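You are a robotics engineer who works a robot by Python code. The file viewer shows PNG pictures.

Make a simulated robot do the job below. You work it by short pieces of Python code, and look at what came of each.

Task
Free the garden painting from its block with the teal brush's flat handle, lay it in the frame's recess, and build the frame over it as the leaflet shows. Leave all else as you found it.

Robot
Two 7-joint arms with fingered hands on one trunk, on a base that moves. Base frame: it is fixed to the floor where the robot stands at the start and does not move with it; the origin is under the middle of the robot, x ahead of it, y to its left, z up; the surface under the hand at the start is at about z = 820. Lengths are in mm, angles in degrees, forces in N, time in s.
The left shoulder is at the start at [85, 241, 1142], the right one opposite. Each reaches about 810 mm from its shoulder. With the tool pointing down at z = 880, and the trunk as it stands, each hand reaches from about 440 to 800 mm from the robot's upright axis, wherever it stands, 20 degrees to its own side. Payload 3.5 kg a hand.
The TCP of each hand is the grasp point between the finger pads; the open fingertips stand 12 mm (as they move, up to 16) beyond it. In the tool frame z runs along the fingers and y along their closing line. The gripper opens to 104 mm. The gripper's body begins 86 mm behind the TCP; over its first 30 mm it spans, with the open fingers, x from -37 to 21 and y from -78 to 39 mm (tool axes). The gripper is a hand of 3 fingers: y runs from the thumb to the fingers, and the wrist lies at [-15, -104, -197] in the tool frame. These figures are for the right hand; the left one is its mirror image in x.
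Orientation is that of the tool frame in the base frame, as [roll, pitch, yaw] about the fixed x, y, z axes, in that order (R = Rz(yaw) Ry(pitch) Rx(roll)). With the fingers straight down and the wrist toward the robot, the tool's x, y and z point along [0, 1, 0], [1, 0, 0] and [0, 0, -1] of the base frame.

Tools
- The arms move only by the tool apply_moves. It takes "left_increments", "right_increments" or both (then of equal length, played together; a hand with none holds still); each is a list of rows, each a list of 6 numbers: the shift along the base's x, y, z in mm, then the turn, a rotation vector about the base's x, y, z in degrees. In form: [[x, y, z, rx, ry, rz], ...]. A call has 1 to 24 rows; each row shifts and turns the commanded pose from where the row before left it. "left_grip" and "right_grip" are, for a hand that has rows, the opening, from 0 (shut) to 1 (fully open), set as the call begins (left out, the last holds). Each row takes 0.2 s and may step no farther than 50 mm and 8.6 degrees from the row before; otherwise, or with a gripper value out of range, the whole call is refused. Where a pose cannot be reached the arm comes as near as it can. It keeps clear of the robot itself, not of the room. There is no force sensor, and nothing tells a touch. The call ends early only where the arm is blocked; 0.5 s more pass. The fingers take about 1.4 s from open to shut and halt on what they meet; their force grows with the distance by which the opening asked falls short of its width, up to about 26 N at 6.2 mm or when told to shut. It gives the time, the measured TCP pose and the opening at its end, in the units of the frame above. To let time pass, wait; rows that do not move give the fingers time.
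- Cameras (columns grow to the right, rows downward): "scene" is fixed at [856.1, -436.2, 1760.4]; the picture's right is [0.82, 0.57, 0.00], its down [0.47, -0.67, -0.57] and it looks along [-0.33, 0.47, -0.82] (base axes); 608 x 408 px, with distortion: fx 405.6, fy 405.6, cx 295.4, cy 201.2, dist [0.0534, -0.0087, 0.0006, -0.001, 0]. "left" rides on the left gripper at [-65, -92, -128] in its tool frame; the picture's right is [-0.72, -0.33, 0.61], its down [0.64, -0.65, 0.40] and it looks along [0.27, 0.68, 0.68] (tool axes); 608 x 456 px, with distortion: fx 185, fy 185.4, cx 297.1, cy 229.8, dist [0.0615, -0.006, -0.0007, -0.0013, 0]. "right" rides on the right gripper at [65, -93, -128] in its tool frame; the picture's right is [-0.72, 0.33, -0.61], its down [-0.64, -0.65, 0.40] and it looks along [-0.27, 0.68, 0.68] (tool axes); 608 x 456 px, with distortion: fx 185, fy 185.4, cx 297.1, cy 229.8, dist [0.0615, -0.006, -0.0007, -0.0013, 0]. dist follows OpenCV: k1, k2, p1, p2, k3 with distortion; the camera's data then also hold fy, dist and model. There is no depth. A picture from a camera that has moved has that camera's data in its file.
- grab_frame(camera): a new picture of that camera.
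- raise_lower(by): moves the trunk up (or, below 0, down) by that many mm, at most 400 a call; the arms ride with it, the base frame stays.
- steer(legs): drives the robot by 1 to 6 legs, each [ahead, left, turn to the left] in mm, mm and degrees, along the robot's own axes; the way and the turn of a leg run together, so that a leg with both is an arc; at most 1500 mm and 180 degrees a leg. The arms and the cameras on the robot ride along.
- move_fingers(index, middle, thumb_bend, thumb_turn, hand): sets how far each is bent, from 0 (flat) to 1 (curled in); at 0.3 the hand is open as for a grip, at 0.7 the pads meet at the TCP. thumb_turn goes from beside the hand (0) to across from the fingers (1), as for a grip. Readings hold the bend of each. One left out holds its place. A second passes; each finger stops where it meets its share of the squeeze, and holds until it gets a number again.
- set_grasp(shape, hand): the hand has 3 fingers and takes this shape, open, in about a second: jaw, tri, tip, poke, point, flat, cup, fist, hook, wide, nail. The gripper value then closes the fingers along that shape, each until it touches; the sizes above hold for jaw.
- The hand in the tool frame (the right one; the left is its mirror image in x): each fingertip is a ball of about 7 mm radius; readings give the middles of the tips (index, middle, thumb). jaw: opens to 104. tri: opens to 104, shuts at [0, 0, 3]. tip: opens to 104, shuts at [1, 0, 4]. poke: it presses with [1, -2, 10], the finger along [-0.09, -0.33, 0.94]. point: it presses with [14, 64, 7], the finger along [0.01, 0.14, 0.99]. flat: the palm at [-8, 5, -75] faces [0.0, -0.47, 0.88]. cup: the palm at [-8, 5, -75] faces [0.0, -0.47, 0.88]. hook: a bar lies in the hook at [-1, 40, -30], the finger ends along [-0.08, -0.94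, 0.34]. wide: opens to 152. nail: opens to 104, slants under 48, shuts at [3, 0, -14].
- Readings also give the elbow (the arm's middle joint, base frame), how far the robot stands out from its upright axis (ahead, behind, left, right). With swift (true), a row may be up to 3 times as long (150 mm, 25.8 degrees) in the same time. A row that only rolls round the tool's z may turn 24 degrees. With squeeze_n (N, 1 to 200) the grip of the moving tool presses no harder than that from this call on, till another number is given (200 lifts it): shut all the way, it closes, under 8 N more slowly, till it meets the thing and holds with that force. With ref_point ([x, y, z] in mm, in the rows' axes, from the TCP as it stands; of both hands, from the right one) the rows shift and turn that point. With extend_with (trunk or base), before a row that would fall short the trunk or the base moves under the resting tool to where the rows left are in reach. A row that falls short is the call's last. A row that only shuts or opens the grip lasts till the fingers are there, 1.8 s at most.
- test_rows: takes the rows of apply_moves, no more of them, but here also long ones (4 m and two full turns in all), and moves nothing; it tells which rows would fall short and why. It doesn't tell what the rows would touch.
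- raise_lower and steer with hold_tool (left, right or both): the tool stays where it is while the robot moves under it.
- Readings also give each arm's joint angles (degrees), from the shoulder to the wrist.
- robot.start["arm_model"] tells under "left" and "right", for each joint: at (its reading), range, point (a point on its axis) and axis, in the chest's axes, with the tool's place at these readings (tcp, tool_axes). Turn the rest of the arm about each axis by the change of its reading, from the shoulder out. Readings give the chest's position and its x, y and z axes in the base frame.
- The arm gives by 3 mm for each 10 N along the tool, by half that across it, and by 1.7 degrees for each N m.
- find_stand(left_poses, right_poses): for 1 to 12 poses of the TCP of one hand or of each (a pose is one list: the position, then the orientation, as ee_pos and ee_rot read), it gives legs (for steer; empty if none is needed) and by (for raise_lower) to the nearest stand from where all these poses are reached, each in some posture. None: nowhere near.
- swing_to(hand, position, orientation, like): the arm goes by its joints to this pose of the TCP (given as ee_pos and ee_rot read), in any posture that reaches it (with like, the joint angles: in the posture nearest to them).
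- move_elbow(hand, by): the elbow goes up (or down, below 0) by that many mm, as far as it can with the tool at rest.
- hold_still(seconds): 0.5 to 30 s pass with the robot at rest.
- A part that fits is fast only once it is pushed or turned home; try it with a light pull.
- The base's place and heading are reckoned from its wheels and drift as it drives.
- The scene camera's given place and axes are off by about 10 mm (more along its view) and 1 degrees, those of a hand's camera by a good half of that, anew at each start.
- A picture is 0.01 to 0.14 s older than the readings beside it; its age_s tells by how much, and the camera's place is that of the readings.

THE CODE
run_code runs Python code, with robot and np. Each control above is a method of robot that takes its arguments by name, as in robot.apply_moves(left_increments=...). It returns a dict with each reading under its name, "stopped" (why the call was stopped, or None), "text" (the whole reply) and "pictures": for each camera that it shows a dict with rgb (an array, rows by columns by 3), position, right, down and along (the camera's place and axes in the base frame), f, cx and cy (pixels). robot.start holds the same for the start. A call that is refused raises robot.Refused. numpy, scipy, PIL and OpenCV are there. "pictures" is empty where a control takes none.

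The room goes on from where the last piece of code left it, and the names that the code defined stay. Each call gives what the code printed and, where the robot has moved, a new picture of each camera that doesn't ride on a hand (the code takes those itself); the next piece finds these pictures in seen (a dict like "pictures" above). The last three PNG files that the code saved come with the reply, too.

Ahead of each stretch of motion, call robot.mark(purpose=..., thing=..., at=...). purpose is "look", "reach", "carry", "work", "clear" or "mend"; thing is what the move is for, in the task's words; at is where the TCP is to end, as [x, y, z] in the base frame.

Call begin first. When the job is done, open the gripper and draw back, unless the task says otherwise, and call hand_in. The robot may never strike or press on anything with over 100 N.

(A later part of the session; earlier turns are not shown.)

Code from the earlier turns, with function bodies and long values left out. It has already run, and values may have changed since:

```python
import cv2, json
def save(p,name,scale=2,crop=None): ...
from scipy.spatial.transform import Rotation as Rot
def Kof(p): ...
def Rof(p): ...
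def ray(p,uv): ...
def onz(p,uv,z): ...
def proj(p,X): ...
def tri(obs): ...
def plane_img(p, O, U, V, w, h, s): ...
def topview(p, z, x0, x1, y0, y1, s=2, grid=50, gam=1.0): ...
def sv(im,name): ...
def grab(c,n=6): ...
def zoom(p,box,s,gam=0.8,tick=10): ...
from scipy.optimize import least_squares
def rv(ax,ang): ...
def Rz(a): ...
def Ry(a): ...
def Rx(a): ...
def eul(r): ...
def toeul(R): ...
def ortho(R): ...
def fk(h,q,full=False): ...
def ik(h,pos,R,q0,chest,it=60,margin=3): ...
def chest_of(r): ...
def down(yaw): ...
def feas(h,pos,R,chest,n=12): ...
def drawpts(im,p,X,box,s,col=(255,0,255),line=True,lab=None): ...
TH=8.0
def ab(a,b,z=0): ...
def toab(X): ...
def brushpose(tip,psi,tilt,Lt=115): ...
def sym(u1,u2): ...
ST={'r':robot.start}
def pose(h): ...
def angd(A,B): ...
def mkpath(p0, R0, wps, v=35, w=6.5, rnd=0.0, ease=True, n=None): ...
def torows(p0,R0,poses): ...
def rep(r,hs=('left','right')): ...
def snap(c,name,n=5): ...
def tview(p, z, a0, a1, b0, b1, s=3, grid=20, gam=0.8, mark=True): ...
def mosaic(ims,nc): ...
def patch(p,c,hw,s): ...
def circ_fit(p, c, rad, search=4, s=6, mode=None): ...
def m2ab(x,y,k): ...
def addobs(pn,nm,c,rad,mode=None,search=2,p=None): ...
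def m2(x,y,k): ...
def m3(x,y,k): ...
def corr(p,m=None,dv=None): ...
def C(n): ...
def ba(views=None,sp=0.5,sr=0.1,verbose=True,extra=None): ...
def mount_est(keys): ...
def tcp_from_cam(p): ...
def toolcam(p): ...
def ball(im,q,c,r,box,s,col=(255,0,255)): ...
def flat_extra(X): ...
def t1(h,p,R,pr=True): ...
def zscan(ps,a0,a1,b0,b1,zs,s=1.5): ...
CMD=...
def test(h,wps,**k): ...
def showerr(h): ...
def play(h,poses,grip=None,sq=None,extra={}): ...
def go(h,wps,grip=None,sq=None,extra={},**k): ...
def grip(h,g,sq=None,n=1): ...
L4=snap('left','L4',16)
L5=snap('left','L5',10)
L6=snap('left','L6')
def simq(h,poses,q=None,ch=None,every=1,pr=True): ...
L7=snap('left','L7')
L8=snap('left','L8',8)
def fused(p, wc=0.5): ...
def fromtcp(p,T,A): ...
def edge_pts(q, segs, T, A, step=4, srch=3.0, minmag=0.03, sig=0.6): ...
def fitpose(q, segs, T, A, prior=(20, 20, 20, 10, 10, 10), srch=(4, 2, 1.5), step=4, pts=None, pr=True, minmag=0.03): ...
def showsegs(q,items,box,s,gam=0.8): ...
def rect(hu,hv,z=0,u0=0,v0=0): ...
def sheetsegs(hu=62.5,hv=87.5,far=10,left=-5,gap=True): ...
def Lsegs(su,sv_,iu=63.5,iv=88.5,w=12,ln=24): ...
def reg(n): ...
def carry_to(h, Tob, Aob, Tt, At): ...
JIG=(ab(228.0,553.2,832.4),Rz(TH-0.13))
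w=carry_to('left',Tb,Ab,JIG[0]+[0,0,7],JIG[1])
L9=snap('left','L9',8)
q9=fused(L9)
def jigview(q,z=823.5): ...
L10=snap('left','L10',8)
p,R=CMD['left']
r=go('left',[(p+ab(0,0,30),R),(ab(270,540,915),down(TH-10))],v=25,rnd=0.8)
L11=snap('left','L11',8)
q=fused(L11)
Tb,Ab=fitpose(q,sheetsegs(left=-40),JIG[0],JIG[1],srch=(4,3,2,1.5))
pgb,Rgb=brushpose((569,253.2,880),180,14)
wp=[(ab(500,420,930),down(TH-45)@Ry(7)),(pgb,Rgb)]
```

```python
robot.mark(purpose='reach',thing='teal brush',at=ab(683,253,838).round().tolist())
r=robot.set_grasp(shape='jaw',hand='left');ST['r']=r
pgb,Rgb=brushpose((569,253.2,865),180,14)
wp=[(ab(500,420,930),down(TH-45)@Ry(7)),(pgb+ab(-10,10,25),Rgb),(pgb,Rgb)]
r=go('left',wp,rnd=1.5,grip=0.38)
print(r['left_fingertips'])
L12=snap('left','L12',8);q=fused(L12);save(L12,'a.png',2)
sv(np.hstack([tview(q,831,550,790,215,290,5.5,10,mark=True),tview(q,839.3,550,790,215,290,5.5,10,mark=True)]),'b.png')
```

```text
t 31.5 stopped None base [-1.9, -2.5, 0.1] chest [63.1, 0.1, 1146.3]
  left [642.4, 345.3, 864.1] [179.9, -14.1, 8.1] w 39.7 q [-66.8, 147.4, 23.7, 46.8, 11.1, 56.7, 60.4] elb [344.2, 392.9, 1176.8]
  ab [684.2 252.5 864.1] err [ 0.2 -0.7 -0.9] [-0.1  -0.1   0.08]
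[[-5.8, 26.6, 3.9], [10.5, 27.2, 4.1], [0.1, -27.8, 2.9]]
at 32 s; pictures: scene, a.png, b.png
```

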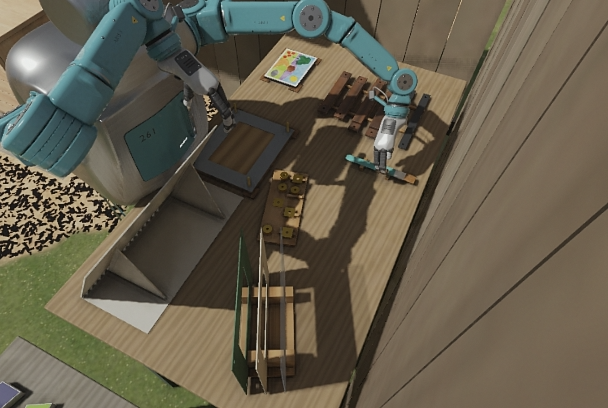

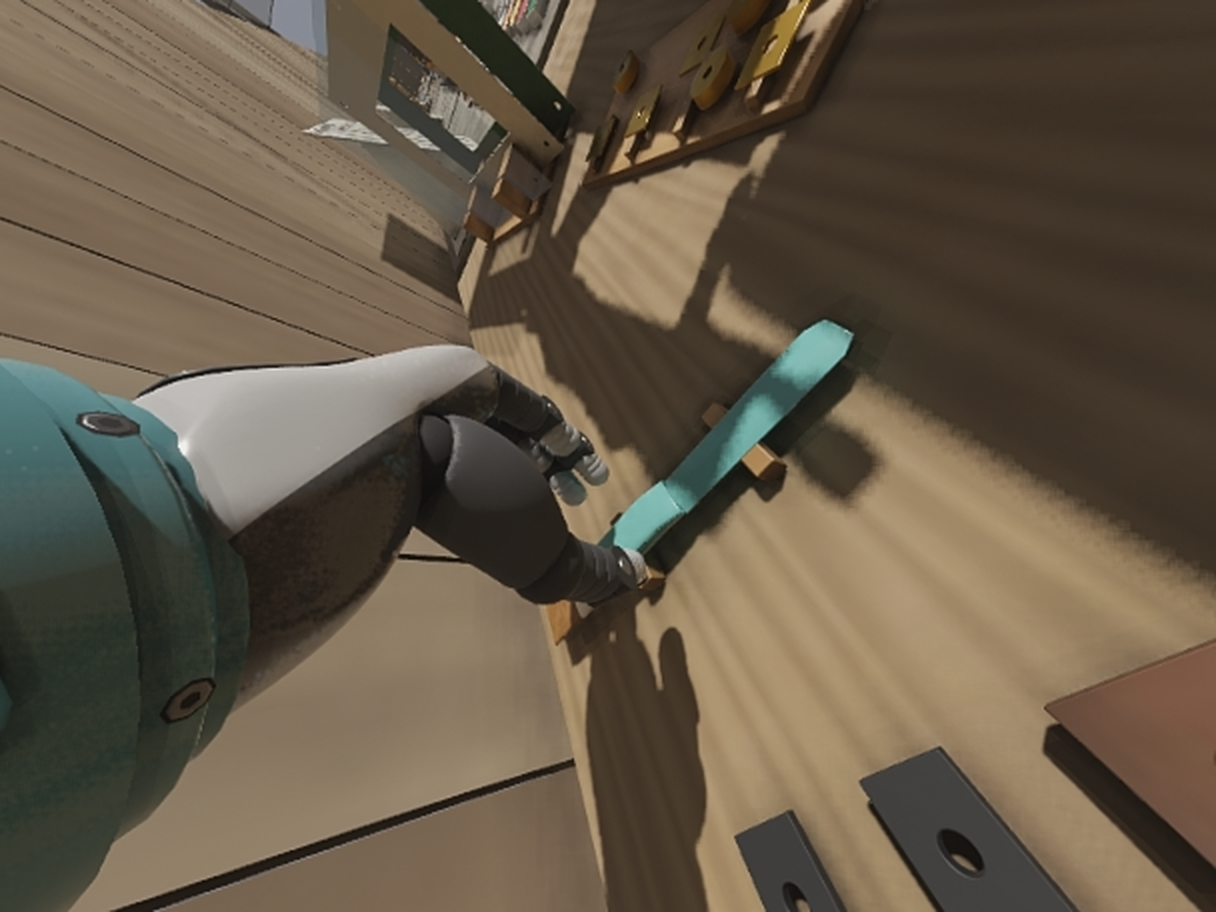

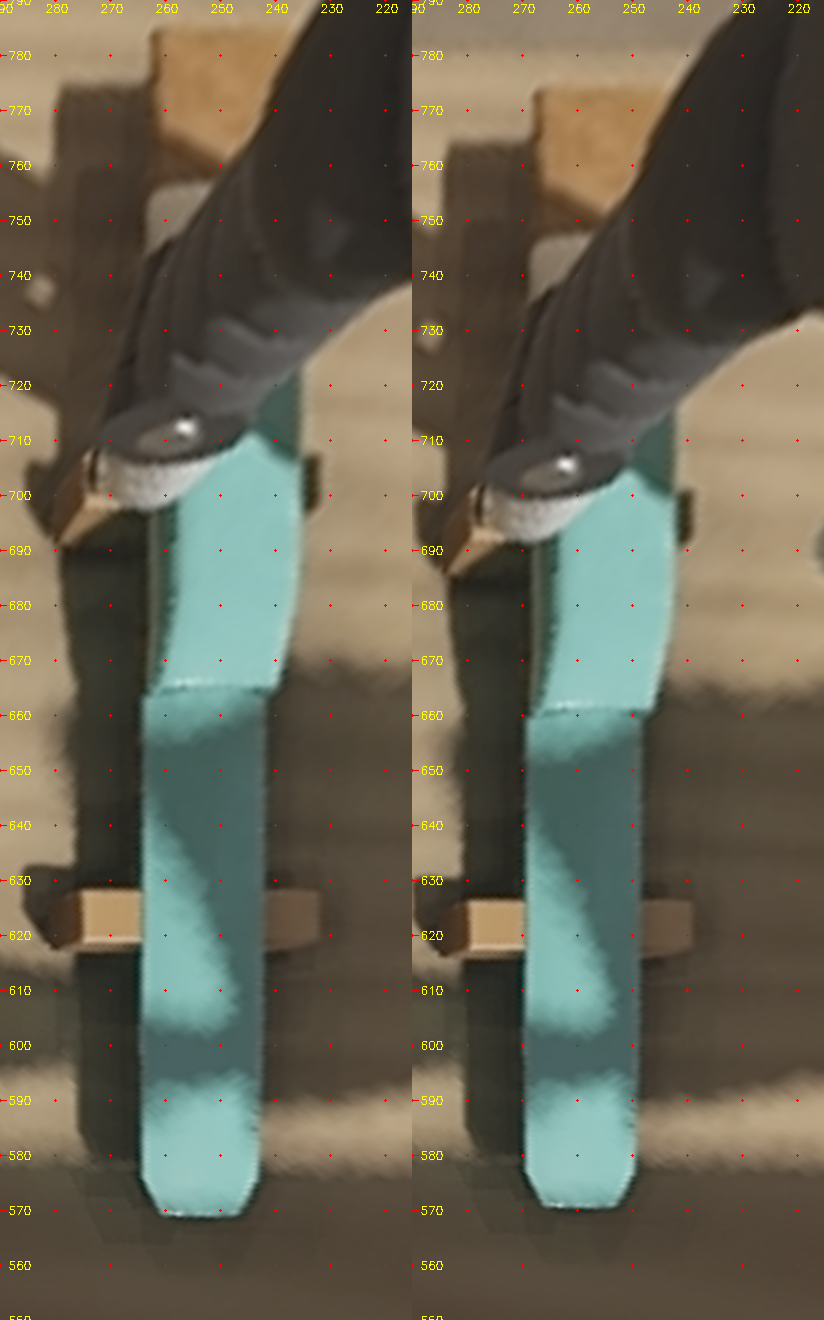

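```python
pgb,Rgb=brushpose((569,253.4,838.8),180,14,114.5)
t=test('left',[(pgb,Rgb)],v=8)
if 'every row' in t['text']:
    r=go('left',[(pgb,Rgb)],v=8)
    L13=snap('left','L13',8);q=fused(L13);print(toab(q['TA'][0]))
    sv(np.hstack([tview(q,831,550,790,215,290,5.5,10,mark=True),zoom(q,(270,200,390,340),9)[:1320].repeat(1,0) if False else np.zeros((1320,4,3),np.uint8)]),'b.png');sv(zoom(q,(260,130,440,330),6),'a.png')
```

```text
5 left hand would fall short: row 2, 4 (row 2: joint 1, 2 at its end (1 is at the shoulder); short by 7.0 mm and 0.0 degrees; another posture of the arm reaches the last pose; with extend_with the robot looks for a place from which the rows are in reach)
at 32 s; pictures: scene
```

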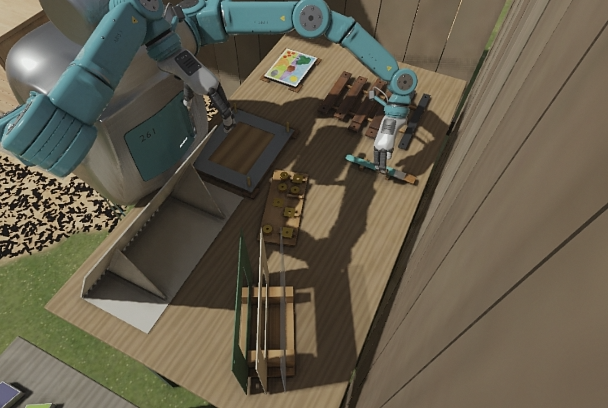

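```python
for tl_,Lt in [(16,113),(17,112.5),(18,113),(19,113),(20,113)]:
    pgb,Rgb=brushpose((569,253.4,838.8),180,tl_,Lt);print(tl_,end=' ');t=test('left',[(pgb,Rgb)],v=8)
    print('   ',np.round([toab(pgb+Rgb@np.array(x)) for x in [(-5.8,18,4),(10.7,18,4.1),(0,-19,3)]],1).tolist())
```

```text
16 5 left hand would fall short: row 3 (row 3: joint 1, 2 at its end (1 is at the shoulder); short by 9.0 mm and 0.0 degrees; another posture of the arm reaches the last pose; with extend_with the robot looks for a place from which the rows are in reach)
    [[677.5, 235.4, 833.4], [693.4, 235.4, 837.8], [682.8, 272.4, 835.9]]
17 5 every row is in reach
    [[677.1, 235.4, 833.3], [692.9, 235.4, 838.0], [682.4, 272.4, 835.9]]
18 5 every row is in reach
    [[677.7, 235.4, 833.2], [693.4, 235.4, 838.2], [682.9, 272.4, 835.9]]
19 5 every row is in reach
    [[677.8, 235.4, 833.1], [693.5, 235.4, 838.4], [683.0, 272.4, 836.0]]
20 5 every row is in reach
    [[677.9, 235.4, 833.1], [693.5, 235.4, 838.6], [683.0, 272.4, 836.0]]
at 32 s; pictures: scene
```

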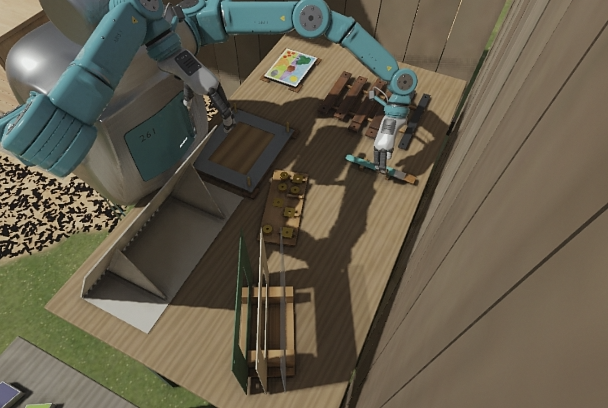

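```python
pgb,Rgb=brushpose((569,253.4,838.5),180,18,113)
r=go('left',[(pgb+[0,0,18],Rgb),(pgb,Rgb)],v=8,w=3)
L13=snap('left','L13',8);q=fused(L13);print(toab(q['TA'][0]))
sv(tview(q,831,550,790,215,290,5.5,10,mark=True),'b.png');sv(zoom(q,(260,130,440,330),6),'a.png')
```

```text
t 33.2 stopped None base [-1.9, -2.5, 0.1] chest [66.3, 1.1, 1145.1]
  left [639.7, 345.8, 839.4] [-179.9, -18.0, 8.2] w 39.7 q [-66.2, 146.7, 20.0, 53.5, 18.2, 48.9, 51.4] elb [342.4, 400.1, 1172.7]
  ab [681.6 253.4 839.4] err [-0.4  0.   0.9] [0.1  0.   0.23]
[681.78791563 253.11407177 839.1007164 ]
at 33 s; pictures: scene, b.png, a.png
```

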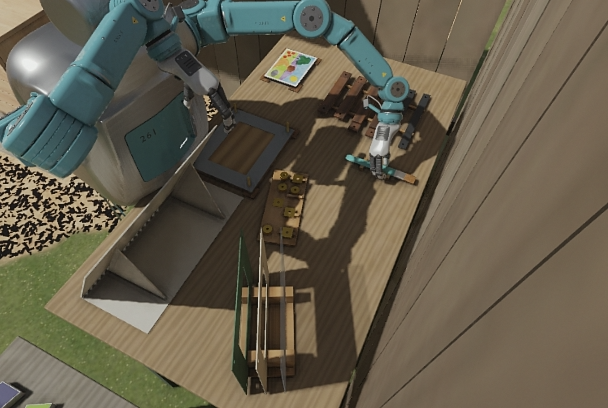

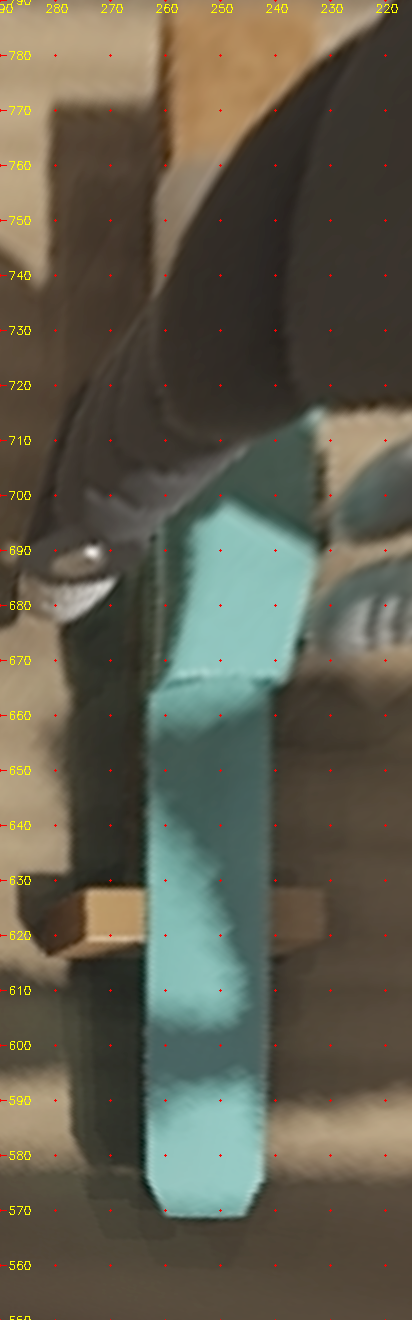

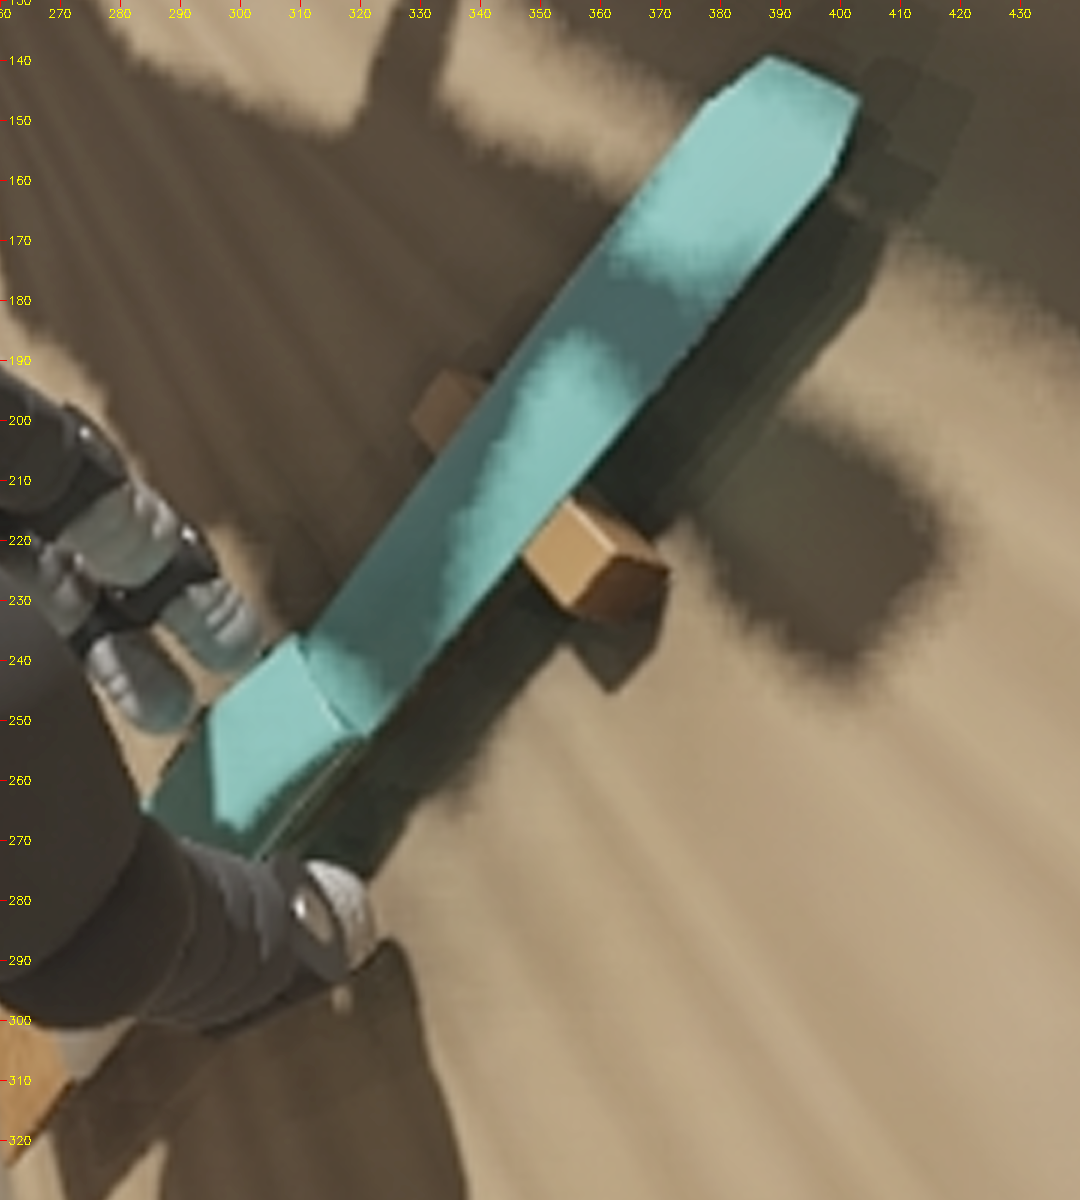

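```python
r=grip('left',0.0,sq=200,n=1)
r=robot.hold_still(seconds=0.5);ST['r']=r;print(r['left_grip_width'],r['left_fingertips']);showerr('left')
L14=snap('left','L14',8);q=fused(L14)
sv(tview(q,831,550,790,215,290,5.5,10,mark=True),'b.png');sv(zoom(q,(260,130,440,330),6),'a.png')
```

```text
t 35.0 stopped None base [-1.9, -2.5, 0.1] chest [65.5, -0.7, 1145.2]
  left [638.6, 347.2, 840.0] [-179.9, -18.1, 8.2] w 15.3 q [-66.1, 146.7, 20.1, 53.6, 18.2, 48.9, 51.4] elb [341.5, 399.0, 1174.9]
  ab [680.7 254.9 840. ] err [-1.3  1.5  1.5] [ 0.1  -0.1   0.23]
  tips [[-4.7, 10.7, 2.4], [11.6, 13.3, 2.8], [-1.1, -18.2, 2.3]] bend [0.68, 0.66, 0.61, 1.0]
15.0 [[-7.3, 9.8, 3.0], [11.6, 13.3, 2.8], [-1.1, -18.2, 2.3]]
  ab [680.6 255.3 839.8] err [-1.4  1.9  1.3] [ 0.19 -0.1   0.16]
at 36 s; pictures: scene, b.png, a.png
```

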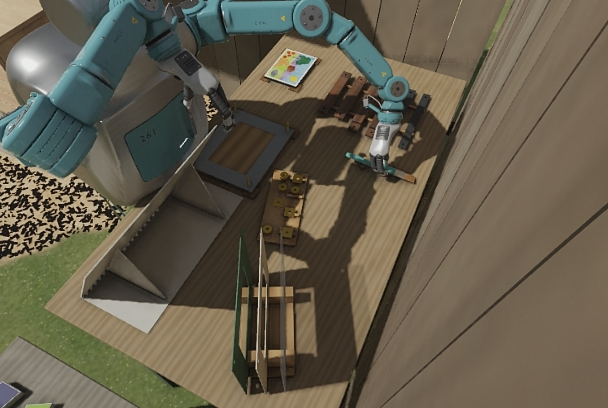

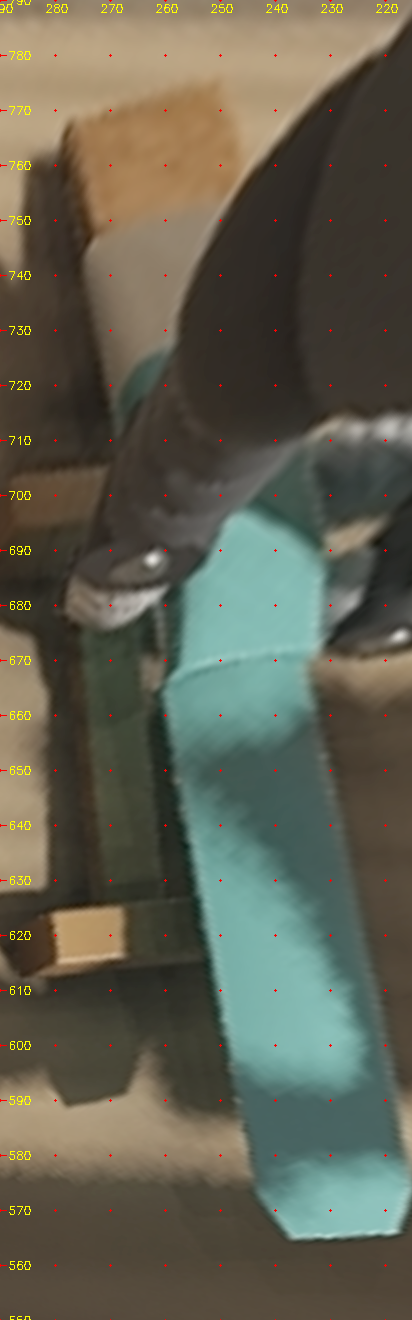

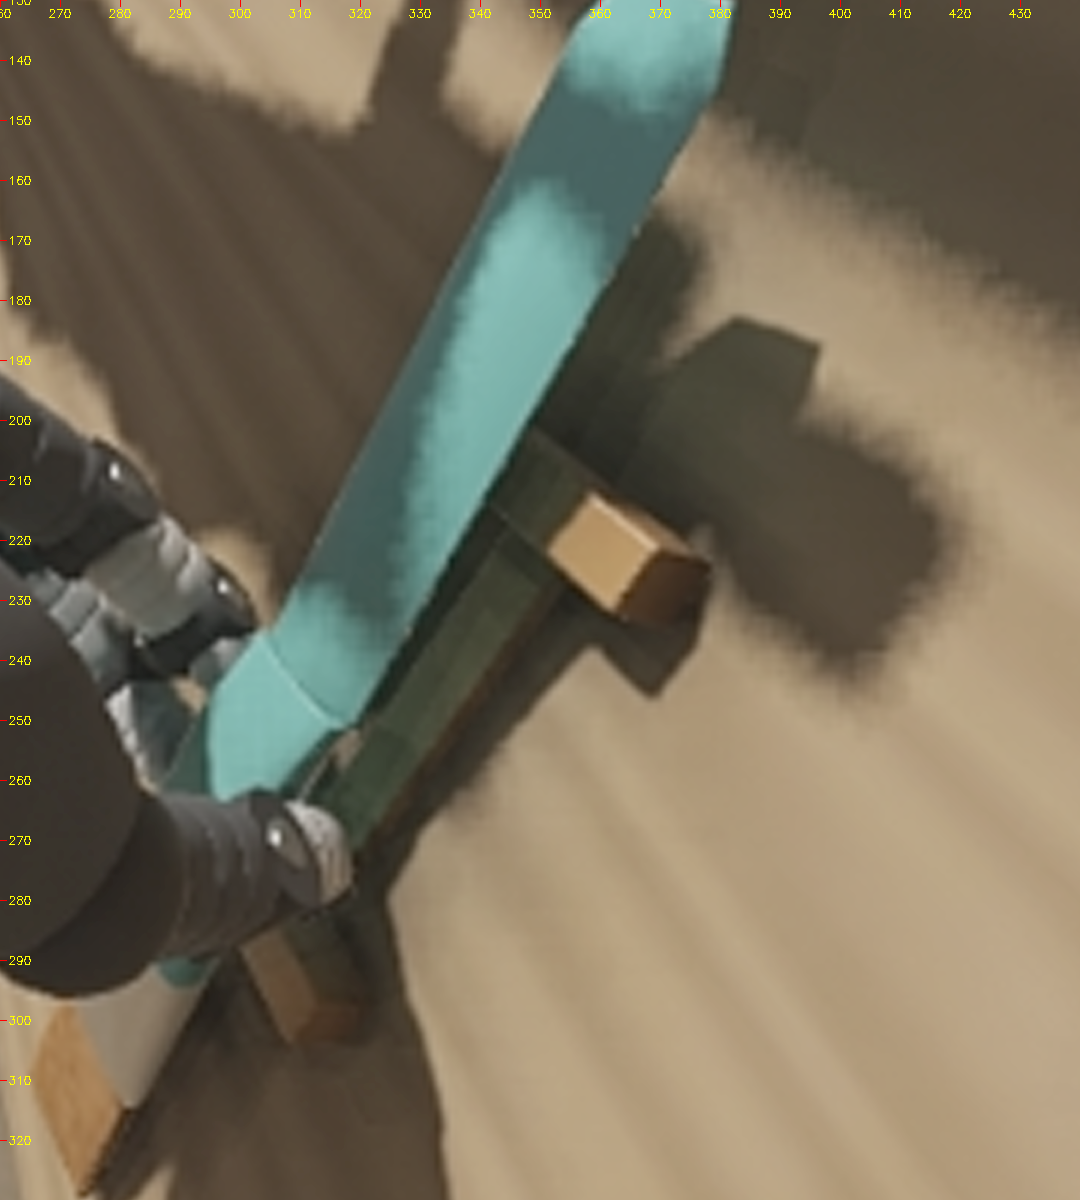

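```python
save(L14,'a.png',2)
# brush axes: x toward the tip, origin at the tip's middle on the blade's top, z up
def bladesegs(x0=-92): return [((0,-6.8,0),(0,6.8,0)),((0,6.8,0),(-8,10.6,0)),((0,-6.8,0),(-8,-10.6,0)),((-9,10.7,0),(x0,10.9,0)),((-9,-10.7,0),(x0,-10.9,0))]
TEAL=np.array([-1,0.5,0.5])
q13=fused(L13)
T13,A13=fitpose(q13,bladesegs(),ab(569,252.5,831),Rz(TH+180),prior=(3,3,1,.3,.3,1),step=2.5,srch=(3,2,1.5))
sv(showsegs(q13,[(bladesegs(),T13,A13)],np.array((260,110,440,330)),6),'b.png')
sv(zoom(L14,(240,100,420,340),6),'c.png')
```

```text
fit [568.98 253.25 831.57] rpy [1.1000e-01 5.2000e-01 1.7995e+02] n 77 med 0.16 sd [0.16 0.79 0.9  0.34 0.69 0.62] seg [0.01, 0.11, 0.37, -0.03, -0.04]
at 36 s; pictures: a.png, b.png, c.png
```

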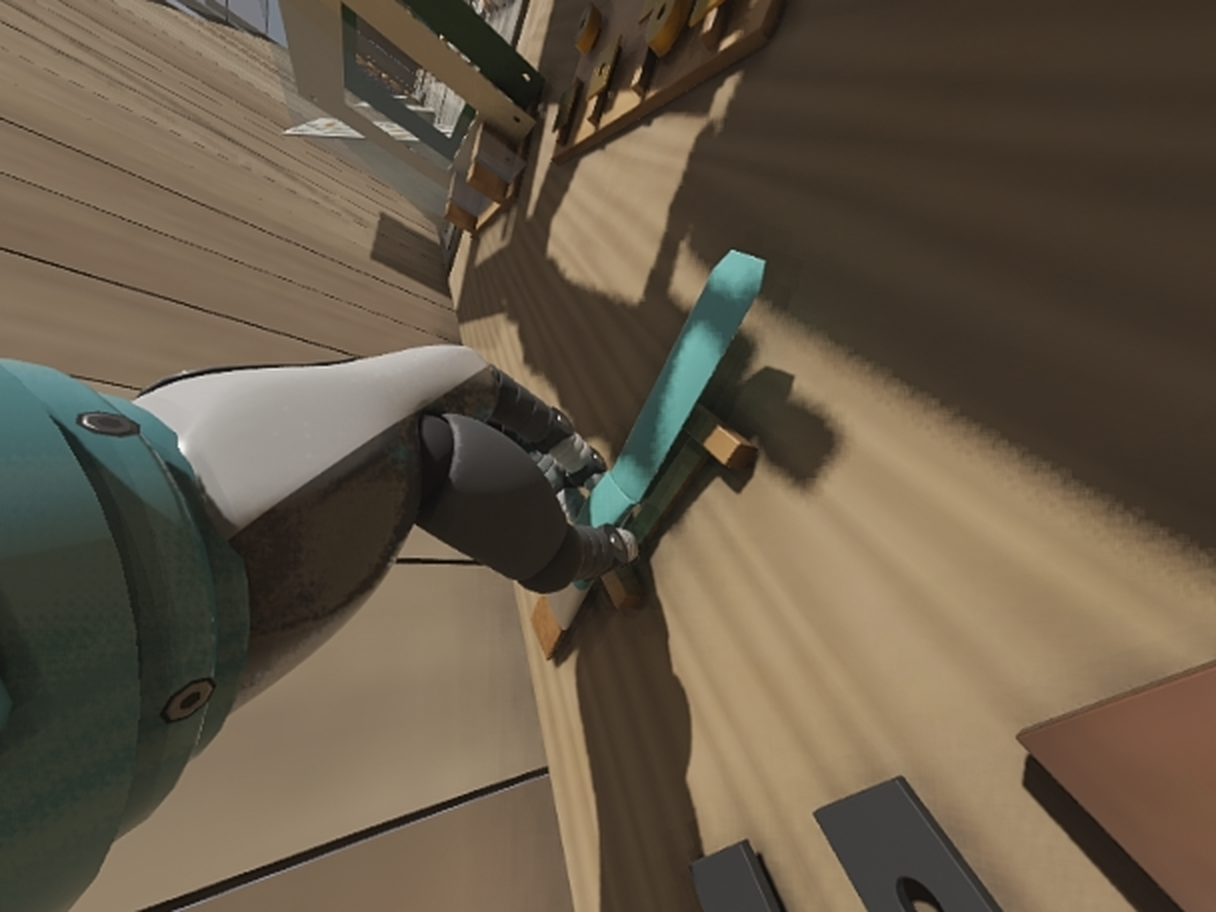

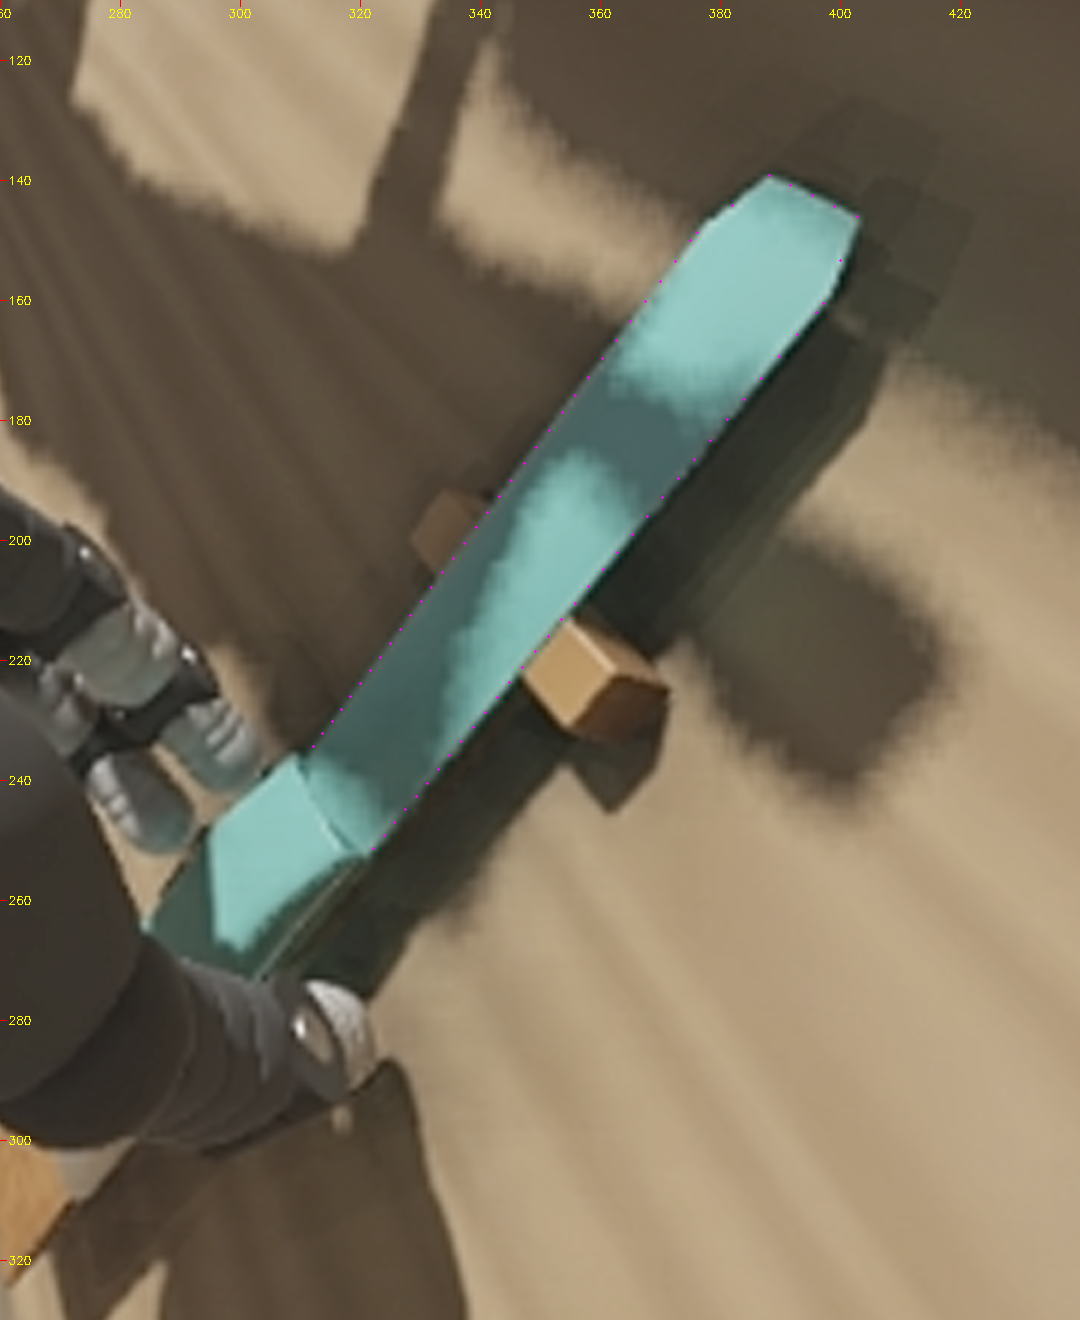

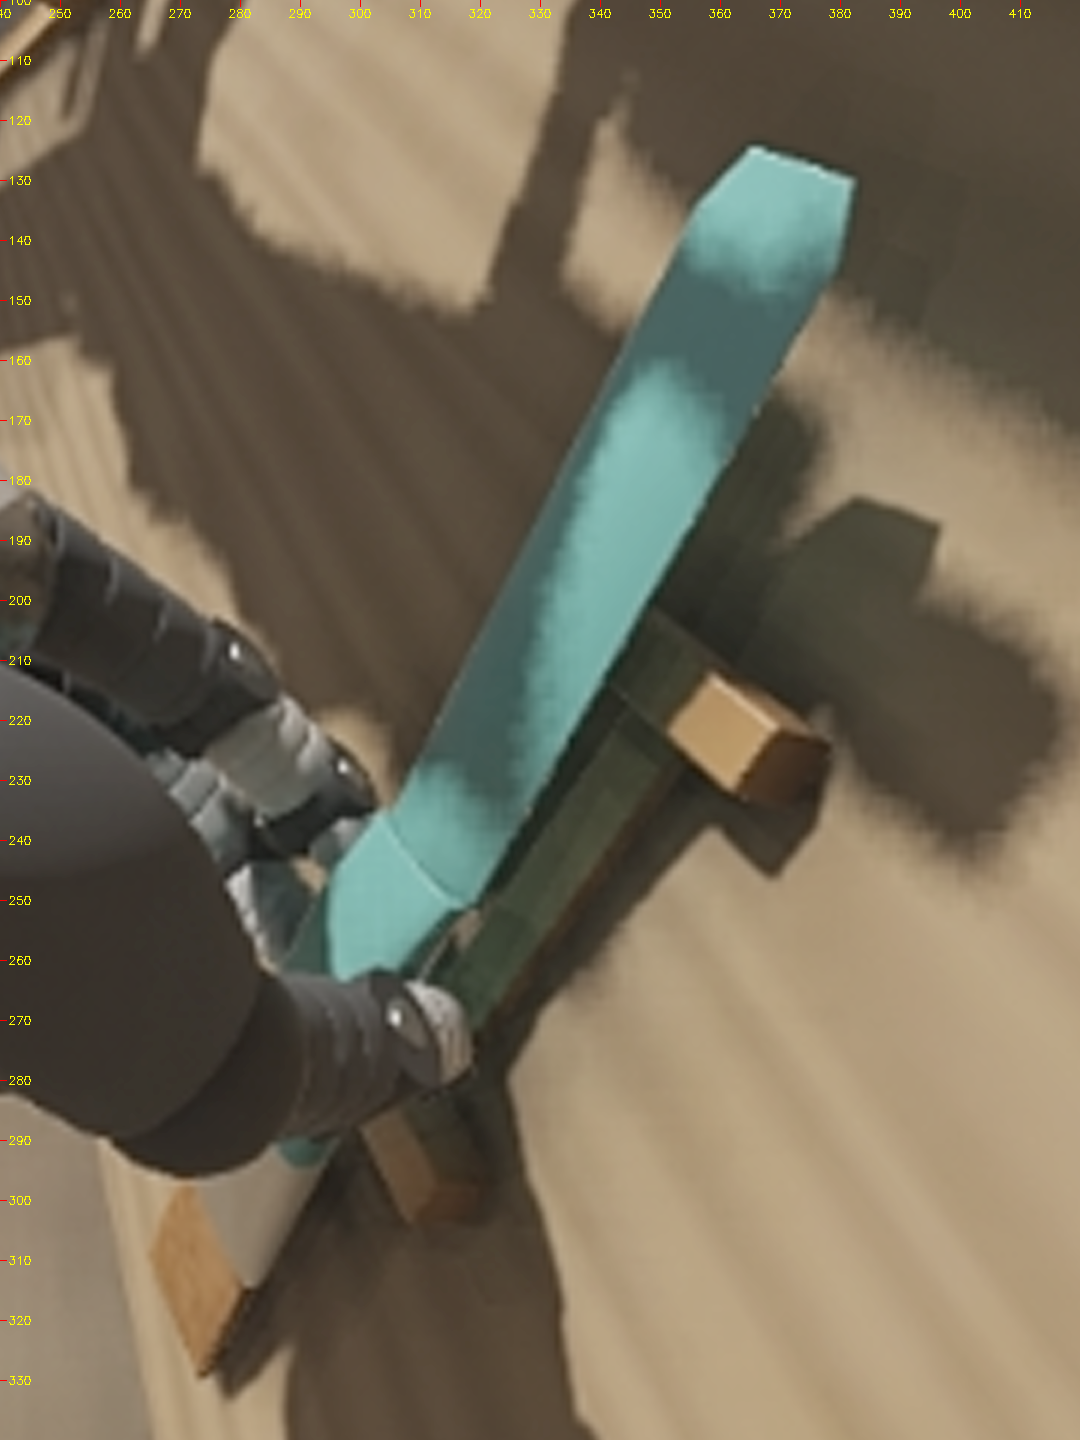

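```python
q14=fused(L14)
def bsegs(x0=-92): return [((0,-6.8,0),(0,6.8,0)),((0,6.8,0),(-8,10.6,0)),((0,-6.8,0),(-8,-10.6,0)),((-9,10.85,0),(x0,11,0)),((-9,-10.85,0),(x0,-11,0))]
X13={n:(onz(q13,uv,831.5)[0]-T13)@A13 for n,uv in {'t1':(388.5,139),'t2':(403.2,146.2),'e1':(311,236.8),'e2':(321.8,251.8)}.items()};print(X13)
pts=[(X13['t1'],np.array((365.4,124.2))),(X13['t2'],np.array((382.5,130.2))),(X13['e1'],np.array((305,234.6))),(X13['e2'],np.array((318.6,250.8)))]
s=least_squares(lambda x:np.concatenate([proj(q14,T13+x[:3]+Rot.from_rotvec(x[3:]).as_matrix()@A13@a)[0]-b for a,b in pts]),np.r_[0,0,25,0,0.2,0])
T14,A14=T13+s.x[:3],Rot.from_rotvec(s.x[3:]).as_matrix()@A13;print(toab(T14),toeul(Rz(-TH)@A14),s.fun)
T14,A14=fitpose(q14,bsegs(),T14,A14,step=2.5,srch=(2,1.5),pts=pts)
T,A=q14['TA']
for t in ST['r']['left_fingertips']: print(np.round((T+A@np.array(t)-T14)@A14,1))
print('rear',toab(T14+A14@[-211,0,4]))
```

```text
{'t1': array([ 0.1835502 ,  6.80818432, -0.0843337 ]), 't2': array([ 0.02212964, -7.02553946, -0.05929513]), 'e1': array([-95.31380353,  11.1797271 ,  -0.96493573]), 'e2': array([-93.24685713, -10.13029862,  -0.90521576])}
[569.1259329  252.12444125 852.59830956] [   8.63515438   -8.49431684 -178.46739253] [ 0.29037998 -0.55260379 -0.23856498  0.44858517  0.04753368  0.94336377
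 -0.08546299 -0.76330402]
fit [568.73 249.79 850.57] rpy [   7.05   -6.69 -176.15] n 77 med 0.11 sd [0.15 0.76 0.68 0.31 0.51 0.57] seg [0.03, -0.28, 0.36, 0.05, -0.05]
[-107.    11.5   -4.9]
[-123.8   17.1    2.6]
[-114.1  -15.5    2. ]
rear [778.24771631 264.38856471 829.92743194]
at 36 s; pictures: none, as the robot has not moved
```

```python
def side(p,bb,a0=640,a1=790,z0=815,z1=850,s=10):
    im=plane_img(p,ab(a0,bb,z1),ab(1,0),[0,0,-1],a1-a0,z1-z0,s);im=np.ascontiguousarray((255*(im/255.)**0.6).astype(np.uint8))
    for z in range(z0,z1,5): cv2.line(im,(0,int((z1-z)*s)),(8,int((z1-z)*s)),(255,0,0));cv2.putText(im,str(z),(10,int((z1-z)*s)+4),0,.38,(255,255,0))
    for a in range(a0,a1,10): cv2.putText(im,str(a),(int((a-a0)*s)-10,12),0,.38,(255,255,0))
    return im
sv(np.vstack([side(C('L3'),264.3),side(fused(L12),264.3),side(fused(L4),242.3),side(fused(L5),242.3)]),'a.png')
sv(np.vstack([zoom(L7,(385,0,510,40),12,0.7),zoom(L8,(305,0,380,35),20,0.7)]),'b.png')
sv(np.hstack([zoom(L5,(140,300,200,420),10,0.6),zoom(L6,(175,275,235,395),10,0.6)]),'c.png')
```

```text
at 36 s; pictures: a.png, b.png, c.png
```

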